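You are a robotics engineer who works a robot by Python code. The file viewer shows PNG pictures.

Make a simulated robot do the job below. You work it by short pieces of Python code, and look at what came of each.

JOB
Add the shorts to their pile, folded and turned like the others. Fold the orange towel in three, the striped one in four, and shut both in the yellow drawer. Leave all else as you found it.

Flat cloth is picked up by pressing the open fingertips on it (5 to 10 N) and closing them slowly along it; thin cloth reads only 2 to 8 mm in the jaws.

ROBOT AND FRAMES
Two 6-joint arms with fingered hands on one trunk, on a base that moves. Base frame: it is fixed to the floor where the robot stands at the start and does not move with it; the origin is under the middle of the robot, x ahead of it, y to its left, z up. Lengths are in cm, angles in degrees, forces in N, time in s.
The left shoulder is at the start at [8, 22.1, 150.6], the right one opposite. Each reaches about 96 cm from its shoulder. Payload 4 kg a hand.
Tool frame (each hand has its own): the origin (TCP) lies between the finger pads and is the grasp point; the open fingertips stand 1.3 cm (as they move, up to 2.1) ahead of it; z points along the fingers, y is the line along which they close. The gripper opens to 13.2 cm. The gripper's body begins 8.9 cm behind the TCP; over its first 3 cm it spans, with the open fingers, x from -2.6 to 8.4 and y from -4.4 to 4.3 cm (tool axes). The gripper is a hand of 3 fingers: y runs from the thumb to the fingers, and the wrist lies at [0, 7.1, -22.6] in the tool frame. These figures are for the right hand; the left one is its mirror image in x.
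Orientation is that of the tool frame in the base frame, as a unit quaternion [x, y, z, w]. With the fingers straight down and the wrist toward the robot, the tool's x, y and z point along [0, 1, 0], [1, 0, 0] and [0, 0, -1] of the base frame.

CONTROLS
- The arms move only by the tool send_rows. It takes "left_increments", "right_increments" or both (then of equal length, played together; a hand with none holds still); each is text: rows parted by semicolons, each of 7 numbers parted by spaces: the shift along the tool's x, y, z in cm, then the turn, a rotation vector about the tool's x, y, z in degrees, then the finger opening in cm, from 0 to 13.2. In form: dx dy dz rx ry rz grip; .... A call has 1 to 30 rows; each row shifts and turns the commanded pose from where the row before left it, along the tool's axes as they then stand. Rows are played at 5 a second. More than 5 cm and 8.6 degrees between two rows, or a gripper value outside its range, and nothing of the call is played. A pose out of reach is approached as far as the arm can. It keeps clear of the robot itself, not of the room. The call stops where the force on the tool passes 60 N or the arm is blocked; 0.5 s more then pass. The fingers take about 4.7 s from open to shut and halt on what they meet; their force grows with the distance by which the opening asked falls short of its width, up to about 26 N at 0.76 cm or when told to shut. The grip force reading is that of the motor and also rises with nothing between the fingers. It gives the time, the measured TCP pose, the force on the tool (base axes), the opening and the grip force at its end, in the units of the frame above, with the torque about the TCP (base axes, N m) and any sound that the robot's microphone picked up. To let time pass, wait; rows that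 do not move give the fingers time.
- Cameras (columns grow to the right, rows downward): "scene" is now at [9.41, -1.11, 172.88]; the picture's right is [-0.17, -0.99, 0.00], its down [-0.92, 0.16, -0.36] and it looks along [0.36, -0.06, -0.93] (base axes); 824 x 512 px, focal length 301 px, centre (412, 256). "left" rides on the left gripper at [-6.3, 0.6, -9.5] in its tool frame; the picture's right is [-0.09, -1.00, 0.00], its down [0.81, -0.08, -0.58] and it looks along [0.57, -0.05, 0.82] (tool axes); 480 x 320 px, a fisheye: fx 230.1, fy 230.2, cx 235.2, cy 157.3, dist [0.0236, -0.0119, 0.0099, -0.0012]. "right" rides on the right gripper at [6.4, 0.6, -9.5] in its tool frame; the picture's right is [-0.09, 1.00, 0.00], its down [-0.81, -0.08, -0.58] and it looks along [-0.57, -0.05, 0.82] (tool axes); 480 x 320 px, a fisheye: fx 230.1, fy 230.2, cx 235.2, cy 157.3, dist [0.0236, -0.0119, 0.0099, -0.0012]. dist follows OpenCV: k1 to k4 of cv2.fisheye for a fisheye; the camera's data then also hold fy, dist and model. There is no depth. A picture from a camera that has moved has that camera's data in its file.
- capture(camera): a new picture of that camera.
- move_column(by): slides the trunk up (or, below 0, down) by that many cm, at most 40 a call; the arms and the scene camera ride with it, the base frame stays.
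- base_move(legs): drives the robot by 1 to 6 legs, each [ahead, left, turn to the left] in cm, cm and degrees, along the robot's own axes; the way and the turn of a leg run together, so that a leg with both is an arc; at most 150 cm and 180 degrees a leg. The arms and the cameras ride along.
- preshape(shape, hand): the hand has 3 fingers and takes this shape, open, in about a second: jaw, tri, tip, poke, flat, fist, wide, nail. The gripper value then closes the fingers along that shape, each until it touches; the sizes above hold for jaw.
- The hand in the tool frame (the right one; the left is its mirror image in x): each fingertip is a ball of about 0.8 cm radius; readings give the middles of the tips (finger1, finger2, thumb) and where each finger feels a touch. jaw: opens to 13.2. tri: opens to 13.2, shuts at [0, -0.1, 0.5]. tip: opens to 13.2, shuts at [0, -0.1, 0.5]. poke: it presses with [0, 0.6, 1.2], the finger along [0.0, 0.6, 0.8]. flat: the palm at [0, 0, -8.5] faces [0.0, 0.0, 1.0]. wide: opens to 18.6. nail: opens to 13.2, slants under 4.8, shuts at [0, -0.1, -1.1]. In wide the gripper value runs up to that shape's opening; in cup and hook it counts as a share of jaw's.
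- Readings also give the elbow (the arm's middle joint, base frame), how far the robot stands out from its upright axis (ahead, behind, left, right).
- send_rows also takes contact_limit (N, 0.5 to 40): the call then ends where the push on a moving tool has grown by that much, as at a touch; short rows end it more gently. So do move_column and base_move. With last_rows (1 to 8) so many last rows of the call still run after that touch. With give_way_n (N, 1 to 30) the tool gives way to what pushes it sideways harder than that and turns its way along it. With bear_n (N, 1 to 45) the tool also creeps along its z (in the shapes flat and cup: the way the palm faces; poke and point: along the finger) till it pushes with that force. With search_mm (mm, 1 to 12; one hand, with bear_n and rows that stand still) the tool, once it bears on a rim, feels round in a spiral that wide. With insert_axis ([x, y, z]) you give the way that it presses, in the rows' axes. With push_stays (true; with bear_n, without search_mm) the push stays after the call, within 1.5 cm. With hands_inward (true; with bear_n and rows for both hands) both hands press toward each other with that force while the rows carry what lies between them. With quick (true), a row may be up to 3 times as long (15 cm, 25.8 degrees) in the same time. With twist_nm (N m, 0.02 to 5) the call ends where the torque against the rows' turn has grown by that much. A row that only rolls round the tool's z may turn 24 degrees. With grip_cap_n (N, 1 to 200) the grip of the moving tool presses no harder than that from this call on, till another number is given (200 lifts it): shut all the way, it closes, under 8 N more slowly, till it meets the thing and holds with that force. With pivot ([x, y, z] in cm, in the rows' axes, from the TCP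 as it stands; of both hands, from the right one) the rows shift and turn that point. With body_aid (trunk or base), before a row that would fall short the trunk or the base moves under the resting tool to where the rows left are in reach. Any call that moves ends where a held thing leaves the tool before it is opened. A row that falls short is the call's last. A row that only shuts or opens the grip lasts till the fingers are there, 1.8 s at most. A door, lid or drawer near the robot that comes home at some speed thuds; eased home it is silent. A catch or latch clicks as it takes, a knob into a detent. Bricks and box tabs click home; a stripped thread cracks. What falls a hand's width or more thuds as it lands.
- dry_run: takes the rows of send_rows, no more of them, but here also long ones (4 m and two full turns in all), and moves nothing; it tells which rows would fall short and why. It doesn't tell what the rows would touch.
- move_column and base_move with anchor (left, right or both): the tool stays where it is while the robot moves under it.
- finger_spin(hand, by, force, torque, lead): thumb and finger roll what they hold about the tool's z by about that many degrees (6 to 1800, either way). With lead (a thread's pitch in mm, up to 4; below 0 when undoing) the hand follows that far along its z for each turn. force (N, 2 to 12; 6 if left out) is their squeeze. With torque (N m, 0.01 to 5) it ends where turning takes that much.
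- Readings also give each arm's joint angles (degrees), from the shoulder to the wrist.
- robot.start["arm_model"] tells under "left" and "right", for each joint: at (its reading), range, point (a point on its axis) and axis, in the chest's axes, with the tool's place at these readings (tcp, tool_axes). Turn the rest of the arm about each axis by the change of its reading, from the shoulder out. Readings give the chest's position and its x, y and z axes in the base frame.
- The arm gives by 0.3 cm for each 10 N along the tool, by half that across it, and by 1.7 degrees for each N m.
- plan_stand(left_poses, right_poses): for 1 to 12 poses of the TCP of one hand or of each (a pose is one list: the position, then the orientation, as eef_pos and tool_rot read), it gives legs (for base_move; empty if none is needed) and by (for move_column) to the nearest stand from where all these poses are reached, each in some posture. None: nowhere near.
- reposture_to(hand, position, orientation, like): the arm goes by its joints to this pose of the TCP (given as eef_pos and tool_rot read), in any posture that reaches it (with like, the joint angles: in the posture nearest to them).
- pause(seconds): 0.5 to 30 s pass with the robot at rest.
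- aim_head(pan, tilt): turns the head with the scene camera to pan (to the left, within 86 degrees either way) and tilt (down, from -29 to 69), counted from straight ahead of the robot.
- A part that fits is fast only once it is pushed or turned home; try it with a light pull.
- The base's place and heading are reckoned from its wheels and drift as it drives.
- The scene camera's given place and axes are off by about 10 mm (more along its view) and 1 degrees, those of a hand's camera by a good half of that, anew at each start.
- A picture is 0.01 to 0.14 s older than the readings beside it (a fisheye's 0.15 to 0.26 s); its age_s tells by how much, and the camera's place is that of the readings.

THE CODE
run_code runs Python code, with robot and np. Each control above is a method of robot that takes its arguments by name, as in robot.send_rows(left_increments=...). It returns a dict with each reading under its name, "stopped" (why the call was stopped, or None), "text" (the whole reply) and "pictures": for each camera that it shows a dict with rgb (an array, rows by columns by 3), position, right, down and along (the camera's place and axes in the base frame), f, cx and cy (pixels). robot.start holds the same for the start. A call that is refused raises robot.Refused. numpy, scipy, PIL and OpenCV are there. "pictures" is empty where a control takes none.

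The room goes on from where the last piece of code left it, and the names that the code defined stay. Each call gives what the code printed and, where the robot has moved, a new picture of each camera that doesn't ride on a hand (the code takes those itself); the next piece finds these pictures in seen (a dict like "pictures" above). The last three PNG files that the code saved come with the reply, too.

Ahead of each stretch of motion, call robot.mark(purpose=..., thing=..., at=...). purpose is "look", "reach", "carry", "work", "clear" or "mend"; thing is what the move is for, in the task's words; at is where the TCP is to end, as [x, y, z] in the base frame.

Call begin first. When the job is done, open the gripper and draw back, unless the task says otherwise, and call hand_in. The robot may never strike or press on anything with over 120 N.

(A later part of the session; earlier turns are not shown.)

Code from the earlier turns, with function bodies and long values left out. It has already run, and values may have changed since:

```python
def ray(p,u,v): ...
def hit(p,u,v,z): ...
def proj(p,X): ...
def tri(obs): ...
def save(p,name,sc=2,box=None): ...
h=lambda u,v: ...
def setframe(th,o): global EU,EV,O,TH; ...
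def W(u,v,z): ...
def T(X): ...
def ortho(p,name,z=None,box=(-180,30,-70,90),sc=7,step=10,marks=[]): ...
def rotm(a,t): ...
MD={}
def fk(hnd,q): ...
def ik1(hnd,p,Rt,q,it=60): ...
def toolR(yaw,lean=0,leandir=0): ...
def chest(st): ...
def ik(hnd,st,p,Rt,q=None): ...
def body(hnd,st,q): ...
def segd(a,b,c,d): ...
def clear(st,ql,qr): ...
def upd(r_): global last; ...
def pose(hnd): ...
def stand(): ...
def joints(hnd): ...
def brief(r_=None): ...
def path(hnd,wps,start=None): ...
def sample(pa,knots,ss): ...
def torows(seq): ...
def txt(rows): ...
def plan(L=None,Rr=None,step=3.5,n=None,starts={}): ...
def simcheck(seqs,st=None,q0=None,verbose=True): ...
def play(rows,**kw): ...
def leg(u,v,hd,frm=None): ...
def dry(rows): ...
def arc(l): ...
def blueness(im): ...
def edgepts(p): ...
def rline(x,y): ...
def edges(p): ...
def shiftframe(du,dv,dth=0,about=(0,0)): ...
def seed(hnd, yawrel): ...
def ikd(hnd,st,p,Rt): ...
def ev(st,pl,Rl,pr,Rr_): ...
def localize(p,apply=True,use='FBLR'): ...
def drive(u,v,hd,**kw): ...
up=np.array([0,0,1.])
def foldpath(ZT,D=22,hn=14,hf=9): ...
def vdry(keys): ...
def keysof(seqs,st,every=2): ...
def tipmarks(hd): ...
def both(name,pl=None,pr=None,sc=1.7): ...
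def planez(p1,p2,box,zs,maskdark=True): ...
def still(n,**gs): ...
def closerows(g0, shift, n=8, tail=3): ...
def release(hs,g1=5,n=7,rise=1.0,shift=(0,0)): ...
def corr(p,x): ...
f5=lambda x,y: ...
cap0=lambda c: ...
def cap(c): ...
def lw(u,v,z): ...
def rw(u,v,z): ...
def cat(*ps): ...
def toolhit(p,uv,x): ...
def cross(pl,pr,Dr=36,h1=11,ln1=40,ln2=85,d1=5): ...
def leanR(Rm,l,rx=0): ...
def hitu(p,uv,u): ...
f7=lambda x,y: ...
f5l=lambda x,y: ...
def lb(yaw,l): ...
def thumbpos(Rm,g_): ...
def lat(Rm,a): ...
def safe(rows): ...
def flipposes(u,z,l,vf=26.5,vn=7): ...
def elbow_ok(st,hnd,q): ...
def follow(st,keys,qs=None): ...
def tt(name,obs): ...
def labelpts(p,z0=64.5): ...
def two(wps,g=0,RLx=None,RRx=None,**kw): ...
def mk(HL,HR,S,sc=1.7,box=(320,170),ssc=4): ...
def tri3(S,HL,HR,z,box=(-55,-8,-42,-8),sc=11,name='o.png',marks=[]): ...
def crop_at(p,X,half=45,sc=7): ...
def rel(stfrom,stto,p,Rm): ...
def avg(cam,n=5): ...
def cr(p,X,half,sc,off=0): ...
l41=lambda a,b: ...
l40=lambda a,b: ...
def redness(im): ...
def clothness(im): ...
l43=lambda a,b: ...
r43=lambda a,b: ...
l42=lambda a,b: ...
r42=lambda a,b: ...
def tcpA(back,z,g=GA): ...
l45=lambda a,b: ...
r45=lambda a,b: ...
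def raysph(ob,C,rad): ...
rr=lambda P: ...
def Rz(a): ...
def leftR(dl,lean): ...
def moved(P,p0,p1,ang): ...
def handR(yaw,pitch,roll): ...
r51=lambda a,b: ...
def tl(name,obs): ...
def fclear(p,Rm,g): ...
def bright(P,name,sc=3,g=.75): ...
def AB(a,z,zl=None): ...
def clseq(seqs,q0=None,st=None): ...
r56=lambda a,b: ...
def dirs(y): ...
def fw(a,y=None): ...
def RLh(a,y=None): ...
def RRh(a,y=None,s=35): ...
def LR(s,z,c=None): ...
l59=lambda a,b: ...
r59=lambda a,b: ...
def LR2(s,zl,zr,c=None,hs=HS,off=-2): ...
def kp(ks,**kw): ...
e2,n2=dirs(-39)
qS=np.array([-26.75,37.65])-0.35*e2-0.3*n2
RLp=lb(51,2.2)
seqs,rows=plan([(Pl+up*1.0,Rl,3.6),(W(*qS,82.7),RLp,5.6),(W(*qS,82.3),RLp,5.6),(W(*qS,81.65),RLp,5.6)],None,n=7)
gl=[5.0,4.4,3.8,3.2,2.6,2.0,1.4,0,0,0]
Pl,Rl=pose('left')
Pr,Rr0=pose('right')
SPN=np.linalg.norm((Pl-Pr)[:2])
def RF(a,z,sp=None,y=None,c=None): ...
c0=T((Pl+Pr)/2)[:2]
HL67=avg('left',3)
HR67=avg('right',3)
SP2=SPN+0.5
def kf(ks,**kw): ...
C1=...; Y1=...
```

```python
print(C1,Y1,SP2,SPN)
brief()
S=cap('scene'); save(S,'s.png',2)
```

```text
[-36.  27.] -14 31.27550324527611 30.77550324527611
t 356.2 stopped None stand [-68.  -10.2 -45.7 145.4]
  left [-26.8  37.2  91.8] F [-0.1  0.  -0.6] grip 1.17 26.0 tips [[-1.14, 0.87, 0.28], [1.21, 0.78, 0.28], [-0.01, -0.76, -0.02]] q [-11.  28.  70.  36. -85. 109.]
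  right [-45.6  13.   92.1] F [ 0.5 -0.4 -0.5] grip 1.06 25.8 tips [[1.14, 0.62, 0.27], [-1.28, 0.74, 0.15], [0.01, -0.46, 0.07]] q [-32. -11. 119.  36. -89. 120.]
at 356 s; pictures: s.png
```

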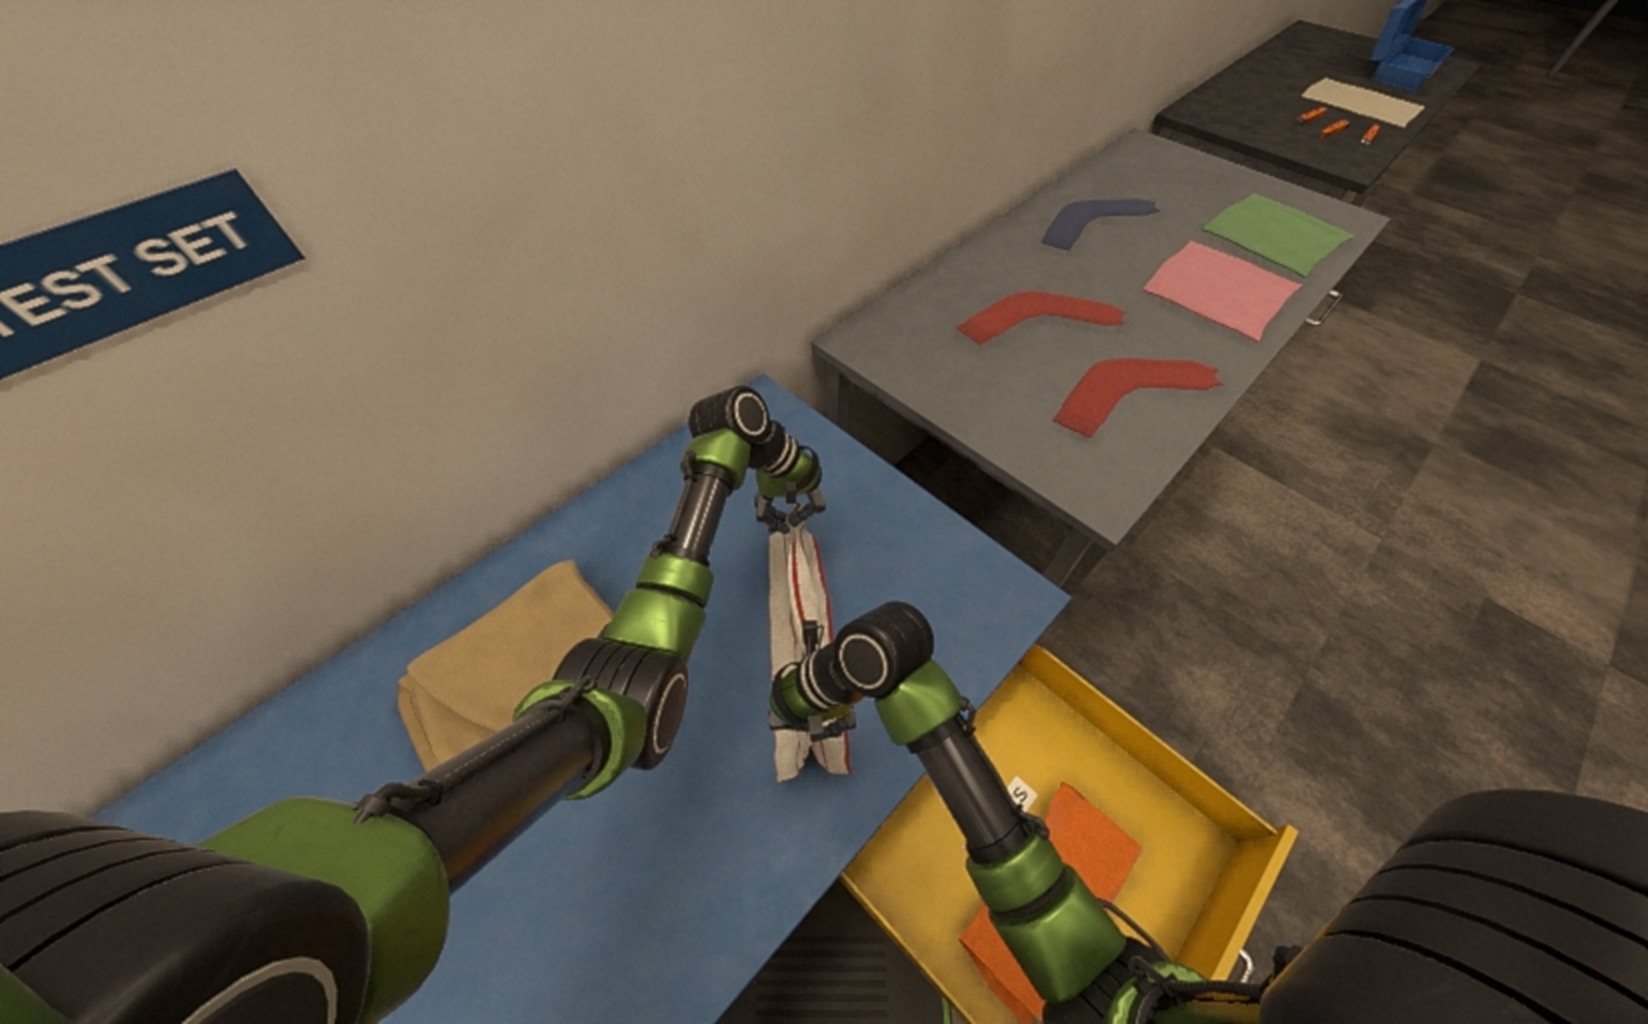

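```python
st0=stand()
for cz in (145.4,152,158):
    st=(*st0[:3],cz); print('chest',cz)
    for hd in ('right','left'):
        for yw in (-38,-20,142,160,180):
            out=[]
            for z in (81.5,100):
                q,e=ikd(hd,st,W(-36,25,z),toolR(yw)); out.append('e%.1f q5 %d q6 %d'%(e,q[4],q[5]))
            print(' ',hd,yw,out)
    for hd in ('right','left'):
      for yw in (-90,90):
        out=[]
        for P in ((-25,-8,100),(-22,-8,84),(-40,-8,67.5)):
            q,e=ikd(hd,st,W(*P),toolR(yw)); out.append('e%.1f q5 %d q6 %d'%(e,q[4],q[5]))
        print('  drawer',hd,yw,out)
print(MD['right'].keys()); print(MD['right'].get('rg',None))
```

```text
chest 145.4
  right -38 ['e1.9 q5 -114 q6 23', 'e24.3 q5 -114 q6 40']
  right -20 ['e3.1 q5 -114 q6 6', 'e30.9 q5 -114 q6 12']
  right 142 ['e0.0 q5 -54 q6 -144', 'e0.0 q5 -83 q6 -155']
  right 160 ['e0.0 q5 -49 q6 -170', 'e1.1 q5 -80 q6 -171']
  right 180 ['e0.0 q5 -51 q6 159', 'e0.0 q5 -81 q6 165']
  left -38 ['e2.6 q5 -114 q6 33', 'e22.5 q5 -114 q6 54']
  left -20 ['e0.0 q5 -112 q6 49', 'e15.3 q5 -114 q6 72']
  left 142 ['e0.0 q5 -60 q6 -132', 'e0.0 q5 -87 q6 -146']
  left 160 ['e0.0 q5 -70 q6 -113', 'e0.0 q5 -95 q6 -131']
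  left 180 ['e0.0 q5 -82 q6 -96', 'e0.0 q5 -106 q6 -115']
  drawer right -90 ['e35.1 q5 -114 q6 65', 'e11.3 q5 -114 q6 28', 'e0.0 q5 -94 q6 36']
  drawer right 90 ['e0.0 q5 -85 q6 -145', 'e0.0 q5 -59 q6 -138', 'e0.0 q5 -66 q6 -69']
  drawer left -90 ['e15.6 q5 -114 q6 26', 'e4.3 q5 -111 q6 16', 'e2.3 q5 -80 q6 15']
  drawer left 90 ['e0.0 q5 -77 q6 -158', 'e0.0 q5 -49 q6 -151', 'e0.0 q5 -34 q6 -122']
chest 152
  right -38 ['e0.0 q5 -97 q6 18', 'e16.4 q5 -114 q6 32']
  right -20 ['e0.1 q5 -94 q6 4', 'e19.6 q5 -114 q6 8']
  right 142 ['e0.0 q5 -44 q6 -138', 'e0.0 q5 -73 q6 -151']
  right 160 ['e0.0 q5 -38 q6 -168', 'e0.7 q5 -69 q6 -171']
  right 180 ['e0.0 q5 -39 q6 155', 'e0.0 q5 -70 q6 163']
  left -38 ['e0.0 q5 -104 q6 27', 'e15.6 q5 -114 q6 44']
  left -20 ['e0.0 q5 -100 q6 42', 'e9.8 q5 -114 q6 62']
  left 142 ['e0.0 q5 -50 q6 -125', 'e0.0 q5 -77 q6 -142']
  left 160 ['e0.0 q5 -61 q6 -105', 'e0.0 q5 -86 q6 -125']
  left 180 ['e0.0 q5 -73 q6 -88', 'e0.0 q5 -98 q6 -108']
  drawer right -90 ['e24.0 q5 -114 q6 40', 'e3.9 q5 -114 q6 24', 'e0.0 q5 -83 q6 31']
  drawer right 90 ['e0.0 q5 -74 q6 -139', 'e0.0 q5 -49 q6 -132', 'e0.0 q5 -59 q6 -59']
  drawer left -90 ['e7.2 q5 -114 q6 21', 'e7.6 q5 -106 q6 15', 'e6.2 q5 -90 q6 18']
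  drawer left 90 ['e0.0 q5 -67 q6 -156', 'e0.0 q5 -36 q6 -144', 'e0.0 q5 -20 q6 -83']
chest 158
  right -38 ['e3.6 q5 -98 q6 18', 'e9.1 q5 -114 q6 27']
  right -20 ['e3.8 q5 -100 q6 4', 'e11.1 q5 -114 q6 7']
  right 142 ['e0.0 q5 -33 q6 -127', 'e0.0 q5 -64 q6 -148']
  right 160 ['e0.0 q5 -25 q6 -164', 'e0.2 q5 -59 q6 -171']
  right 180 ['e0.0 q5 -28 q6 147', 'e0.0 q5 -60 q6 161']
  left -38 ['e1.7 q5 -79 q6 19', 'e9.0 q5 -114 q6 38']
  left -20 ['e0.9 q5 -77 q6 31', 'e4.5 q5 -114 q6 55']
  left 142 ['e0.0 q5 -40 q6 -115', 'e0.0 q5 -68 q6 -137']
  left 160 ['e0.0 q5 -51 q6 -95', 'e0.0 q5 -78 q6 -119']
  left 180 ['e0.0 q5 -63 q6 -78', 'e0.0 q5 -90 q6 -102']
  drawer right -90 ['e15.0 q5 -114 q6 33', 'e0.0 q5 -109 q6 21', 'e0.0 q5 -68 q6 23']
  drawer right 90 ['e0.0 q5 -64 q6 -135', 'e0.0 q5 -41 q6 -125', 'e0.0 q5 -50 q6 -46']
  drawer left -90 ['e0.1 q5 -105 q6 16', 'e11.0 q5 -102 q6 15', 'e11.4 q5 -85 q6 17']
  drawer left 90 ['e0.0 q5 -58 q6 -153', 'e2.0 q5 -12 q6 -111', 'e5.6 q5 -15 q6 -41']
dict_keys(['q0', 'rg', 'pt', 'ax', 'tcp', 'Rt'])
[[-107.  107.]
 [ -66.  124.]
 [   2.  147.]
 [-164.  164.]
 [-115.  115.]
 [-172.  172.]]
at 356 s; pictures: none, as the robot has not moved
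```

```python
HL=avg('left',3);HR=avg('right',3)
both('h.png',bright(HL) if False else HL,HR,sc=2)
S=avg('scene',3)
save(S,'s.png',5,box=(340,230,470,410))
save(S,'d.png',4,box=(410,310,660,512))
```

```text
at 356 s; pictures: h.png, s.png, d.png
```

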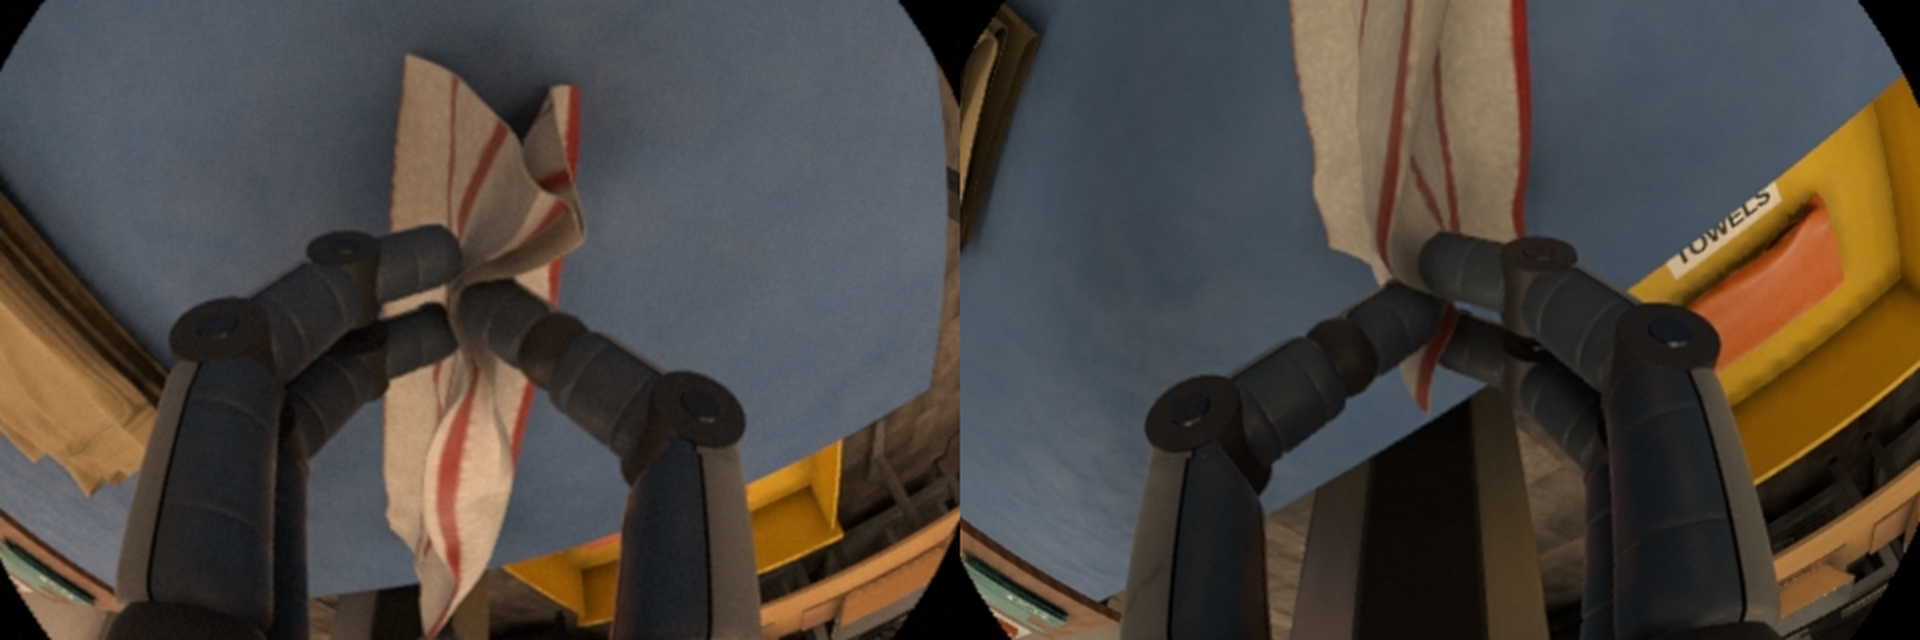

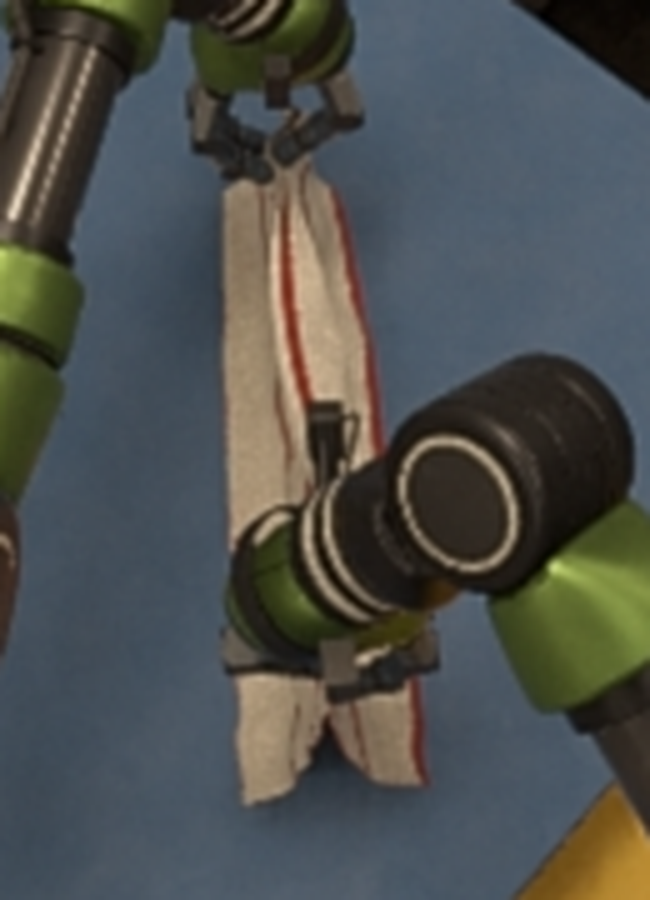

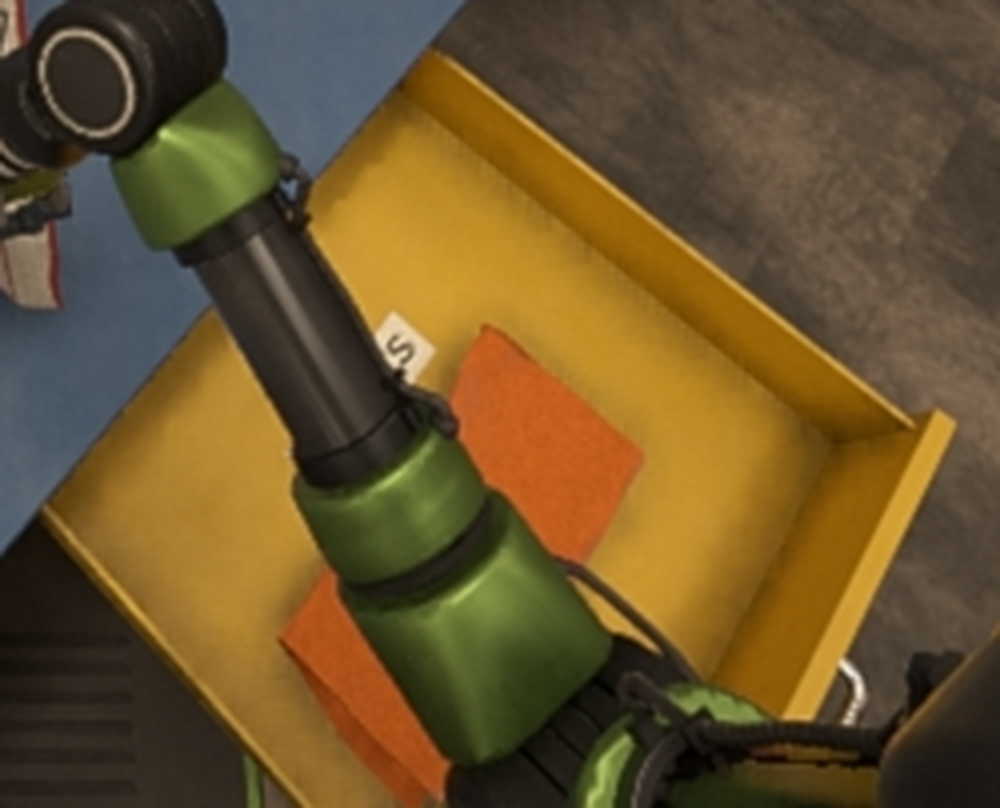

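```python
pl,Rl0=pose('left');pr,Rr0=pose('right')
d=T(pl)[:2]-T(pr)[:2]; print('yaw',np.degrees(np.arctan2(-d[0],d[1])),np.linalg.norm(d))
for cz in (148,150,152):
    st=(*st0[:3],cz)
    for c in ((-36,27),(-34,27),(-33,29),(-38,28),(-32,24)):
        out=[]
        for z,l in ((81.5,0),(90,10),(100,20),(100,25)):
            q,e=ikd('right',st,W(*c,z),toolR(-38,l,-38)); out.append('e%.1f q5 %d q3 %d'%(e,q[4],q[2]))
        print(cz,c,out)
```

```text
yaw -37.89068227232094 30.68992342773113
148 (-36, 27) ['e0.0 q5 -107 q3 34', 'e4.8 q5 -114 q3 73', 'e11.4 q5 -114 q3 97', 'e8.8 q5 -114 q3 100']
148 (-34, 27) ['e0.0 q5 -105 q3 30', 'e4.8 q5 -114 q3 71', 'e11.5 q5 -114 q3 96', 'e8.9 q5 -114 q3 99']
148 (-33, 29) ['e0.8 q5 -92 q3 3', 'e3.5 q5 -114 q3 65', 'e10.4 q5 -114 q3 91', 'e7.9 q5 -114 q3 94']
148 (-38, 28) ['e0.0 q5 -105 q3 31', 'e4.1 q5 -114 q3 71', 'e10.8 q5 -114 q3 96', 'e8.3 q5 -114 q3 99']
148 (-32, 24) ['e0.0 q5 -111 q3 43', 'e6.5 q5 -114 q3 77', 'e13.1 q5 -114 q3 102', 'e10.1 q5 -114 q3 104']
150 (-36, 27) ['e0.0 q5 -98 q3 19', 'e2.7 q5 -114 q3 69', 'e9.2 q5 -114 q3 94', 'e6.6 q5 -114 q3 97']
150 (-34, 27) ['e0.3 q5 -95 q3 14', 'e2.6 q5 -114 q3 68', 'e9.3 q5 -114 q3 93', 'e6.7 q5 -114 q3 96']
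150 (-33, 29) ['e2.0 q5 -105 q3 34', 'e1.3 q5 -114 q3 61', 'e8.2 q5 -114 q3 88', 'e5.8 q5 -114 q3 92']
150 (-38, 28) ['e0.2 q5 -93 q3 12', 'e2.0 q5 -114 q3 68', 'e8.6 q5 -114 q3 93', 'e6.1 q5 -114 q3 96']
150 (-32, 24) ['e0.0 q5 -105 q3 34', 'e4.3 q5 -114 q3 74', 'e10.7 q5 -114 q3 99', 'e7.8 q5 -114 q3 101']
152 (-36, 27) ['e1.7 q5 -91 q3 9', 'e0.5 q5 -114 q3 65', 'e7.0 q5 -114 q3 91', 'e4.6 q5 -114 q3 95']
152 (-34, 27) ['e2.2 q5 -90 q3 5', 'e0.5 q5 -114 q3 63', 'e7.1 q5 -114 q3 90', 'e4.6 q5 -114 q3 94']
152 (-33, 29) ['e3.2 q5 -103 q3 31', 'e0.0 q5 -112 q3 56', 'e6.1 q5 -114 q3 85', 'e3.8 q5 -114 q3 89']
152 (-38, 28) ['e1.7 q5 -88 q3 3', 'e0.0 q5 -113 q3 63', 'e6.5 q5 -114 q3 90', 'e4.1 q5 -114 q3 93']
152 (-32, 24) ['e0.0 q5 -95 q3 15', 'e2.1 q5 -114 q3 69', 'e8.4 q5 -114 q3 96', 'e5.7 q5 -114 q3 99']
at 356 s; pictures: none, as the robot has not moved
```

```python
Y1=-38; C1=np.array([-35.5,26.0]); SP2=31.2
ks=[(-2.5,95.0,Y1,0),(-5.5,96.3,Y1,0),(-6.5,95.2,Y1,0),(-5.0,93.2,Y1,0)]
sqA,rwA=kf(ks[:2],step=1.6)
simcheck(sqA); dry(rwA)
print([np.round(T(p),1) for p in RF(-5.5,96.3,SP2,Y1)])
ks2=[(-5.3,94.0,Y1,0),(-3.5,91.8,Y1,0),(1.0,87.3,Y1,-3),(5.0,83.8,Y1,-5),(7.3,82.3,Y1,-5)]
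sqB,rwB=kf(ks[:2]+ks2,step=1.6)
simcheck(sqB); dry(rwB); print(len(rwB['left']))
for hd in ('left','right'): print(hd,np.round(T(sqB[hd][-1][0]),1),np.round([sqB[hd][-1][1][:,2]@np.r_[EU[:2],0],sqB[hd][-1][1][:,2]@np.r_[EV[:2],0]],2))
```

```text
sim: n 6 err 0.0 clear 9.9 elbowz 107.9 jump 3 {'left': array([-16.,  34.,  67.,  34., -84., 116.]), 'right': array([ -22.,  -11.,  126.,   39., -100.,  116.])}
dry: every row is in reach
[array([-21.6,  34.9,  96.3]), array([-40.8,  10.3,  96.3])]
sim: n 18 err 0.0 clear 9.9 elbowz 107.8 jump 3 {'left': array([ -6.,  29.,  51.,  33., -75.,  97.]), 'right': array([-40.,  -7.,  97.,  40., -68., 114.])}
dry: every row is in reach
18
left [-31.6  42.8  82.3] [-0.1  0.1]
right [-50.9  18.2  82.3] [-0.1  0.1]
at 356 s; pictures: scene
```

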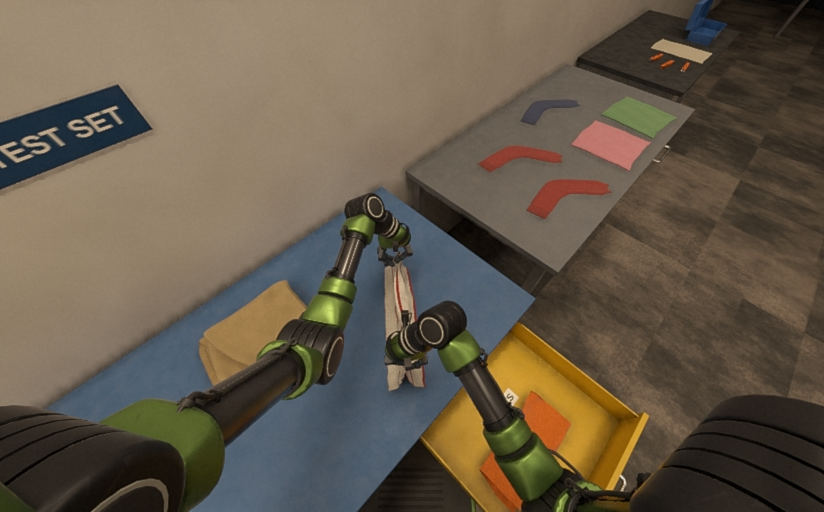

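```python
sqA,rwA=kf([(-1.5,94.6,Y1,0),(-7,95.8,Y1,0)],step=1.6)
safe(rwA)
robot.mark(purpose='work',thing='striped towel',at=list(map(float,sqA['right'][-1][0])))
play(rwA); brief()
HL=avg('left',2);HR=avg('right',2);both('h.png',HL,HR,sc=2)
S=avg('scene',3); save(S,'s.png',5,box=(340,220,490,410))
```

```text
t 358.2 stopped None stand [-68.  -10.2 -45.7 145.4]
  left [-20.4  34.   95.9] F [-0.6 -0.1 -0.6] grip 1.17 26.5 tips [[-1.14, 0.87, 0.28], [1.21, 0.78, 0.28], [-0.01, -0.76, -0.02]] q [-17.  35.  65.  34. -83. 116.]
  right [-39.6   9.4  95.8] F [-0.6  0.5 -0.3] grip 1.06 26.4 tips [[1.14, 0.62, 0.27], [-1.28, 0.74, 0.15], [0.01, -0.46, 0.07]] q [ -19.  -12.  126.   40. -102.  114.]
  > left joints allow a turn about the tool's z of: [70.0, -50.0]
  > right joints allow a turn about the tool's z of: [60.0, -20.0]
at 360 s; pictures: scene, h.png, s.png
```

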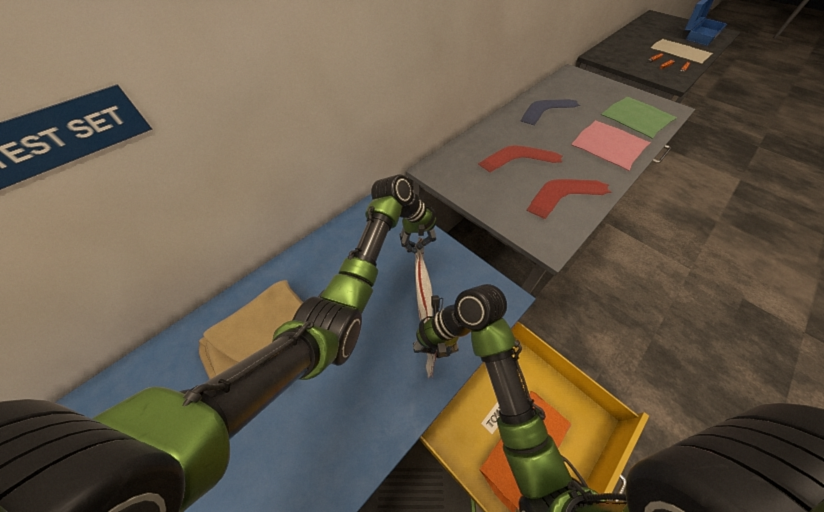

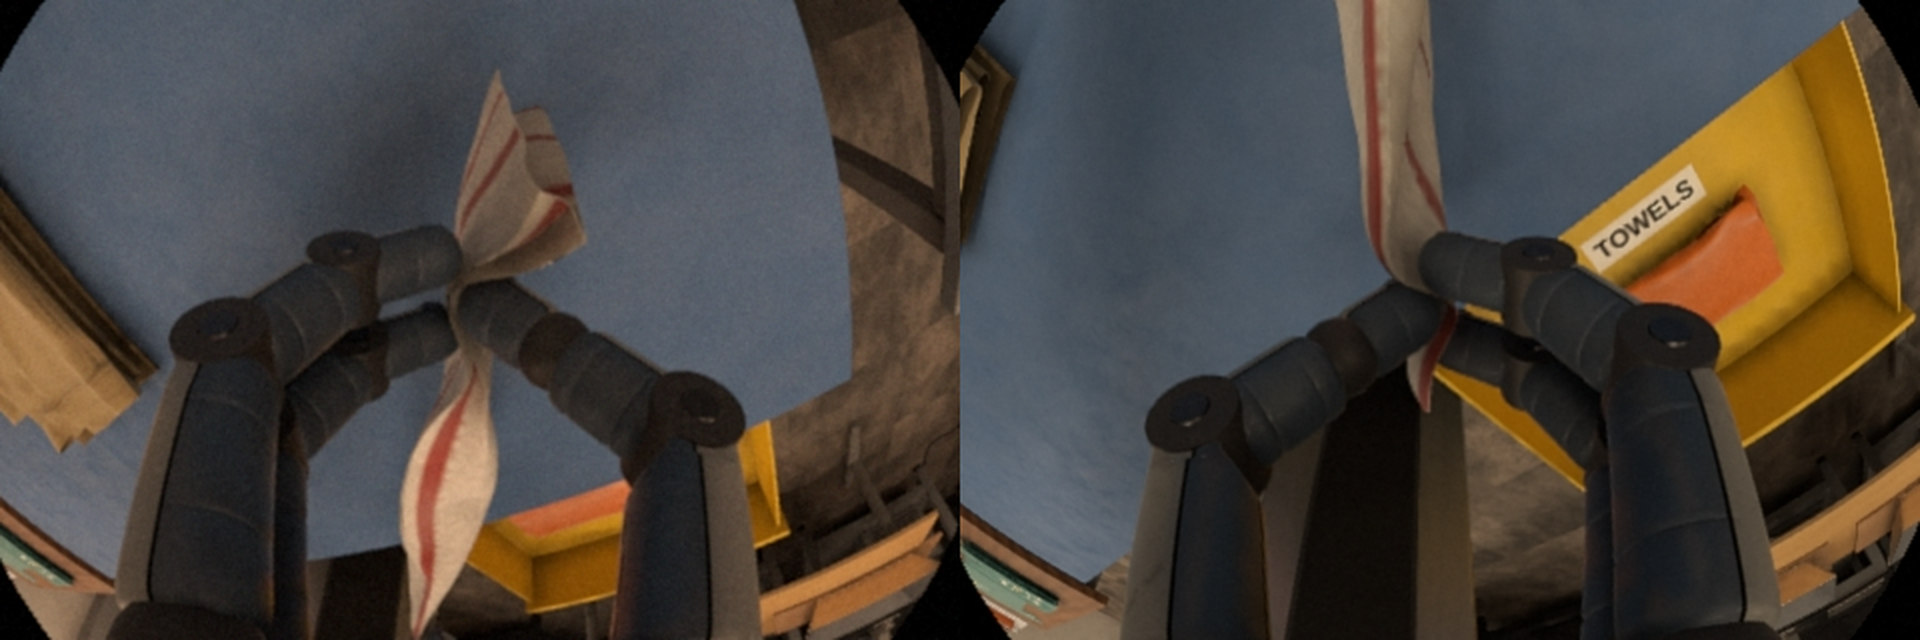

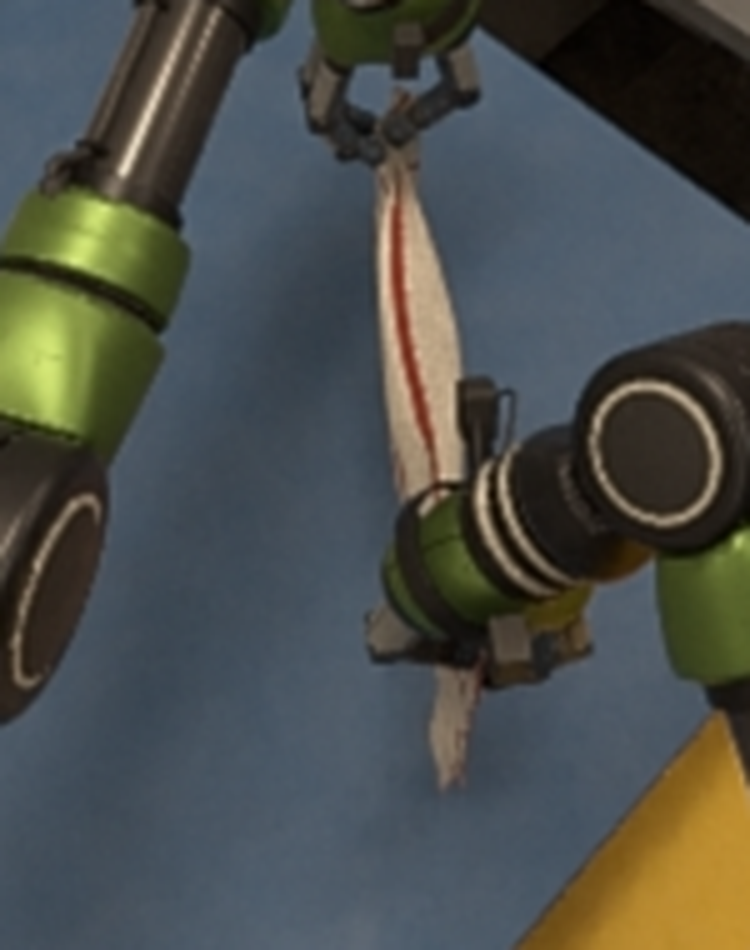

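```python
sqB,rwB=kf([(-4.6,93.4,Y1,0),(-1.3,91.0,Y1,1),(2.7,87.2,Y1,3),(6.3,83.8,Y1,5),(8.3,82.4,Y1,6)],step=1.35)
simcheck(sqB); safe(rwB)
robot.mark(purpose='work',thing='striped towel',at=list(map(float,sqB['right'][-1][0])))
play(rwB); brief()
HL=avg('left',2);HR=avg('right',2);both('h.png',HL,HR,sc=2)
S=avg('scene',3); ortho(S,'o.png',z=80.5,box=(-65,-10,0,55),sc=16,step=5)
```

```text
sim: n 17 err 0.0 clear 7.7 elbowz 107.8 jump 2 {'left': array([ -0.,  28.,  52.,  45., -77.,  89.]), 'right': array([-47.,  -2.,  95.,  27., -71., 126.])}
t 364.0 stopped None stand [-68.1 -10.1 -45.7 145.4]
  left [-32.4  43.5  82.4] F [ 0.6 -0.6  0. ] grip 1.01 25.5 tips [[-1.26, 0.73, 0.28], [1.23, 0.7, 0.32], [0.0, -0.59, -0.02]] q [  0.  28.  53.  45. -78.  89.]
  right [-51.6  19.   82.4] F [ 0.3 -0.3  0.1] grip 1.03 26.1 tips [[1.14, 0.62, 0.27], [-1.28, 0.74, 0.15], [0.01, -0.46, 0.07]] q [-47.  -3.  95.  27. -71. 126.]
  > left joints allow a turn about the tool's z of: [40.0, -70.0]
  > right joints allow a turn about the tool's z of: [30.0, -70.0]
at 364 s; pictures: scene, h.png, o.png
```

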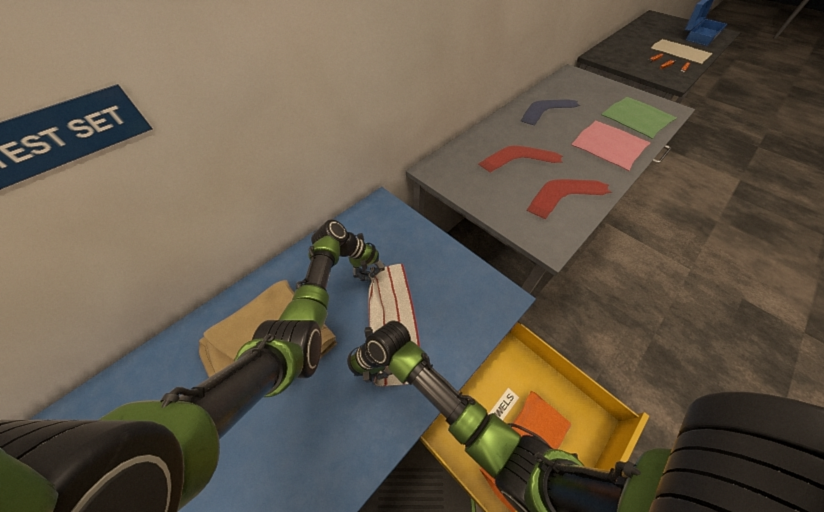

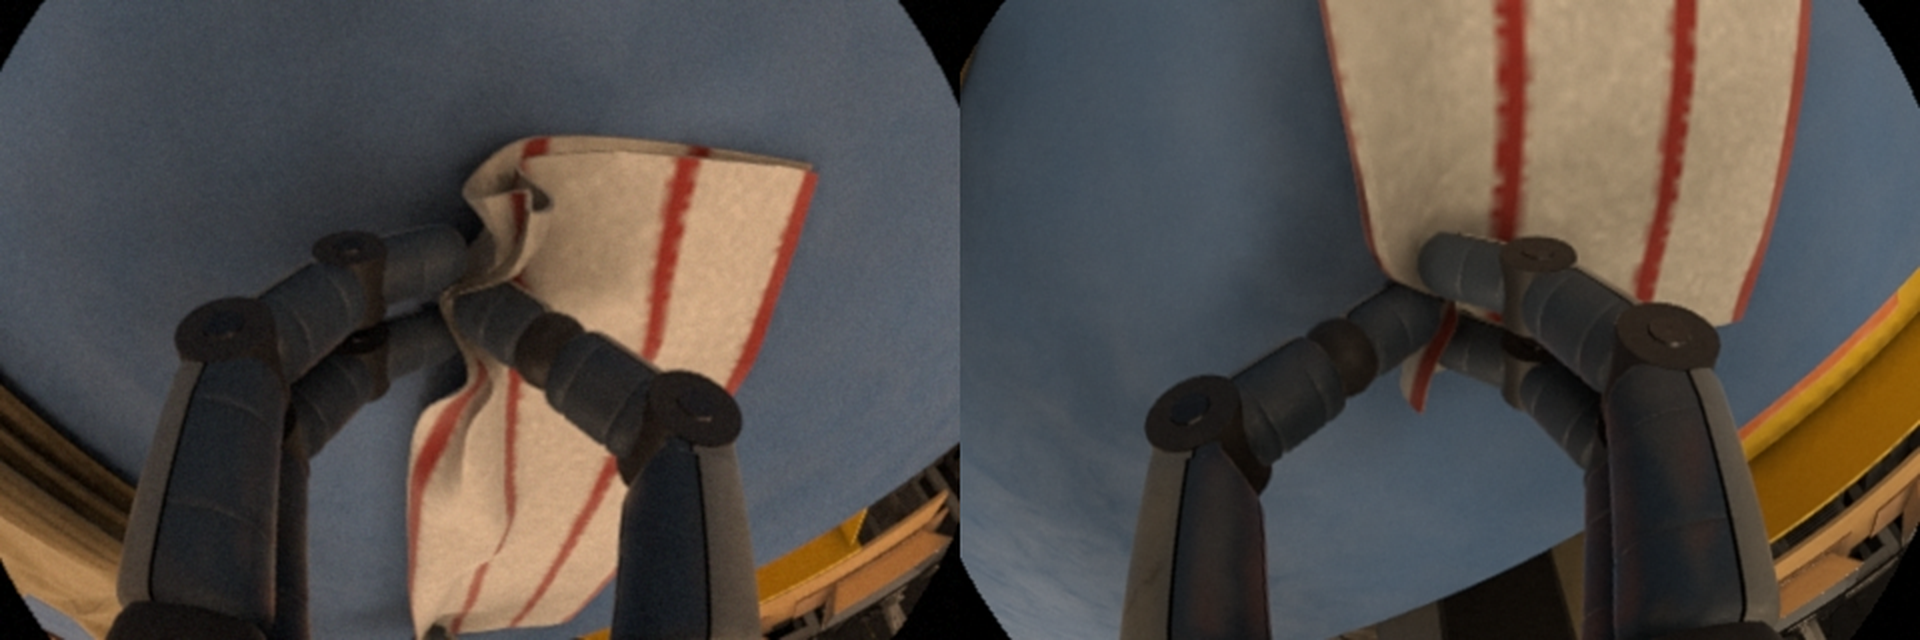

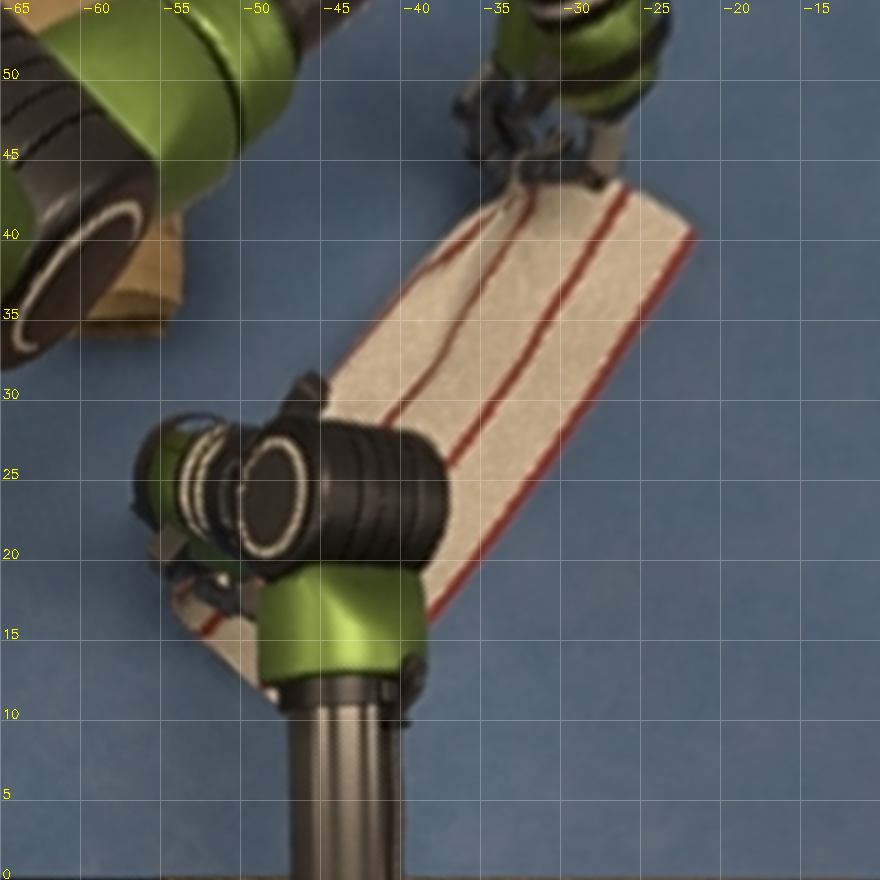

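```python
e_,n_=dirs(Y1)
rw=release(['left','right'],g1=4.2,n=8,rise=0.3,shift={'left':n_*4.6,'right':n_*3.8})
safe(rw)
robot.mark(purpose='clear',thing='striped towel',at=list(map(float,pose('right')[0]+np.r_[(n_[0]*EU+n_[1]*EV)[:2]*3.8,0.3])))
play(rw); brief()
HL=avg('left',2);HR=avg('right',2);both('h.png',HL,HR,sc=2)
S=avg('scene',3); ortho(S,'o.png',z=80.5,box=(-65,-10,0,55),sc=16,step=5)
```

```text
t 366.6 stopped None stand [-68.1 -10.1 -45.7 145.4]
  left [-36.   46.3  82.7] F [ 0.1 -0.6 -0.4] grip 4.07 0.0 tips [[-1.27, 2.94, 0.64], [1.23, 2.93, 0.58], [-0.01, -2.92, 0.43]] q [  5.  26.  56.  44. -82.  86.]
  right [-54.7  21.3  82.7] F [-0.1 -0.6 -0.9] grip 4.14 0.0 tips [[1.28, 2.92, 0.58], [-1.18, 2.88, 0.44], [-0.01, -3.06, 0.37]] q [-52.   1.  92.  26. -70. 130.]
  > left joints allow a turn about the tool's z of: [50.0, -70.0]
  > right joints allow a turn about the tool's z of: [30.0, -80.0]
at 367 s; pictures: scene, h.png, o.png
```

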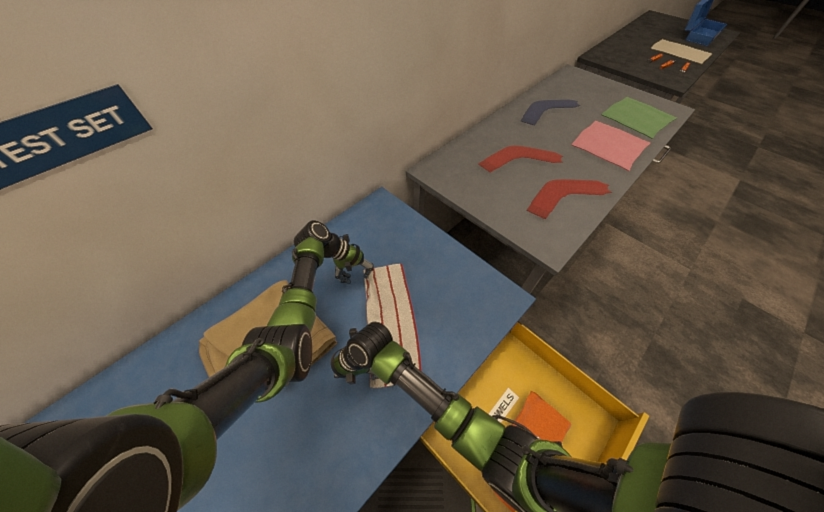

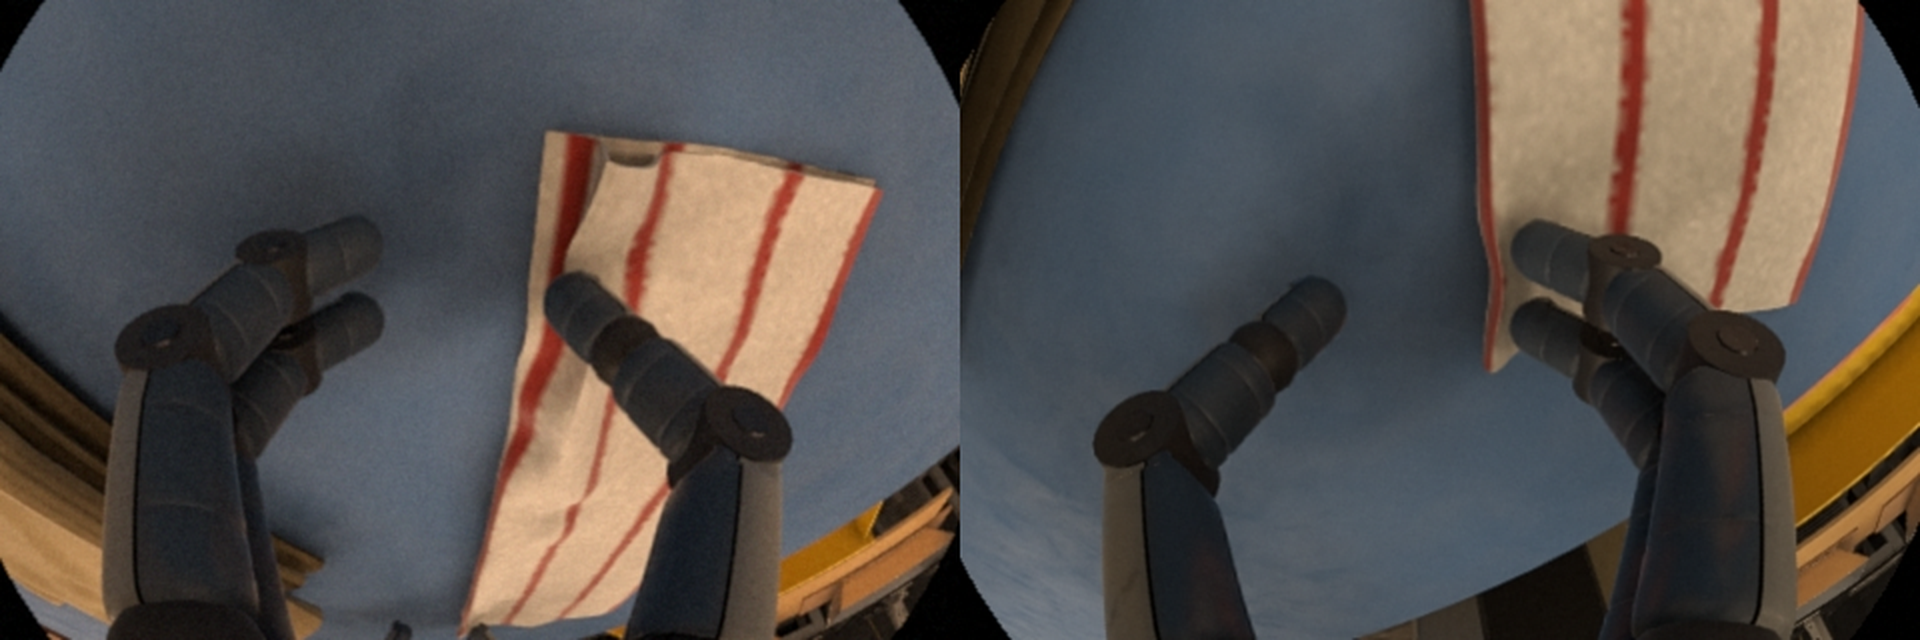

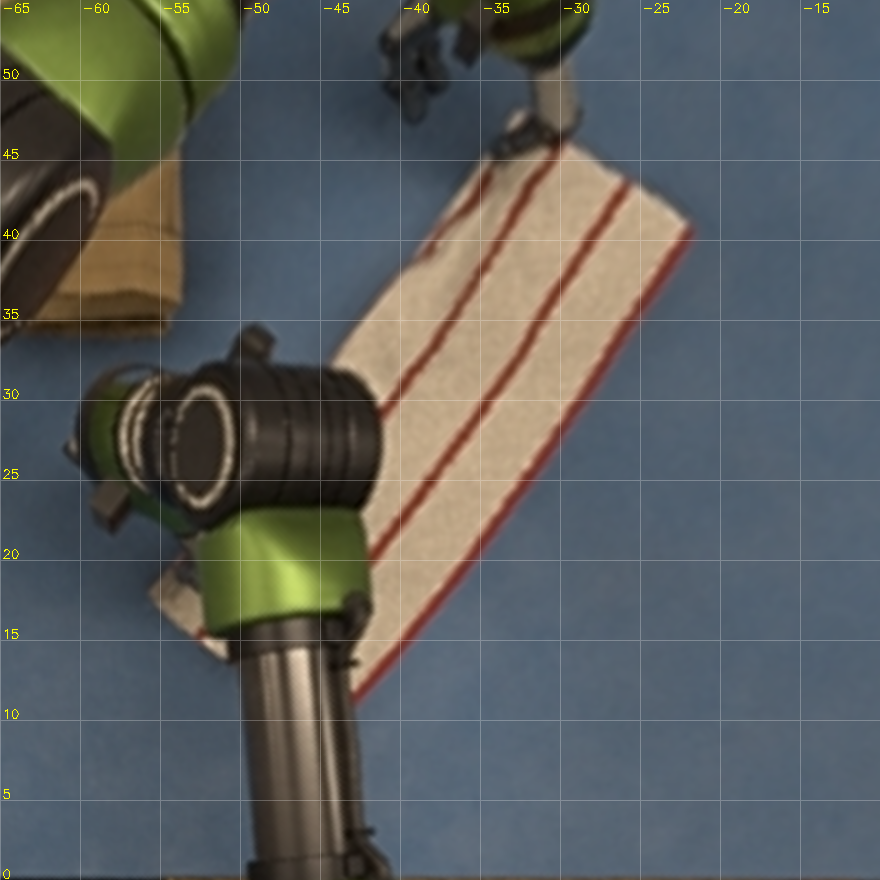

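```python
HL=avg('left',5)
save(HL,'h.png',6,box=(220,50,400,260))
ortho(HL,'o.png',z=80.8,box=(-48,-18,28,54),sc=30,step=2,marks=tipmarks('left'))
```

```text
at 367 s; pictures: h.png, o.png
```

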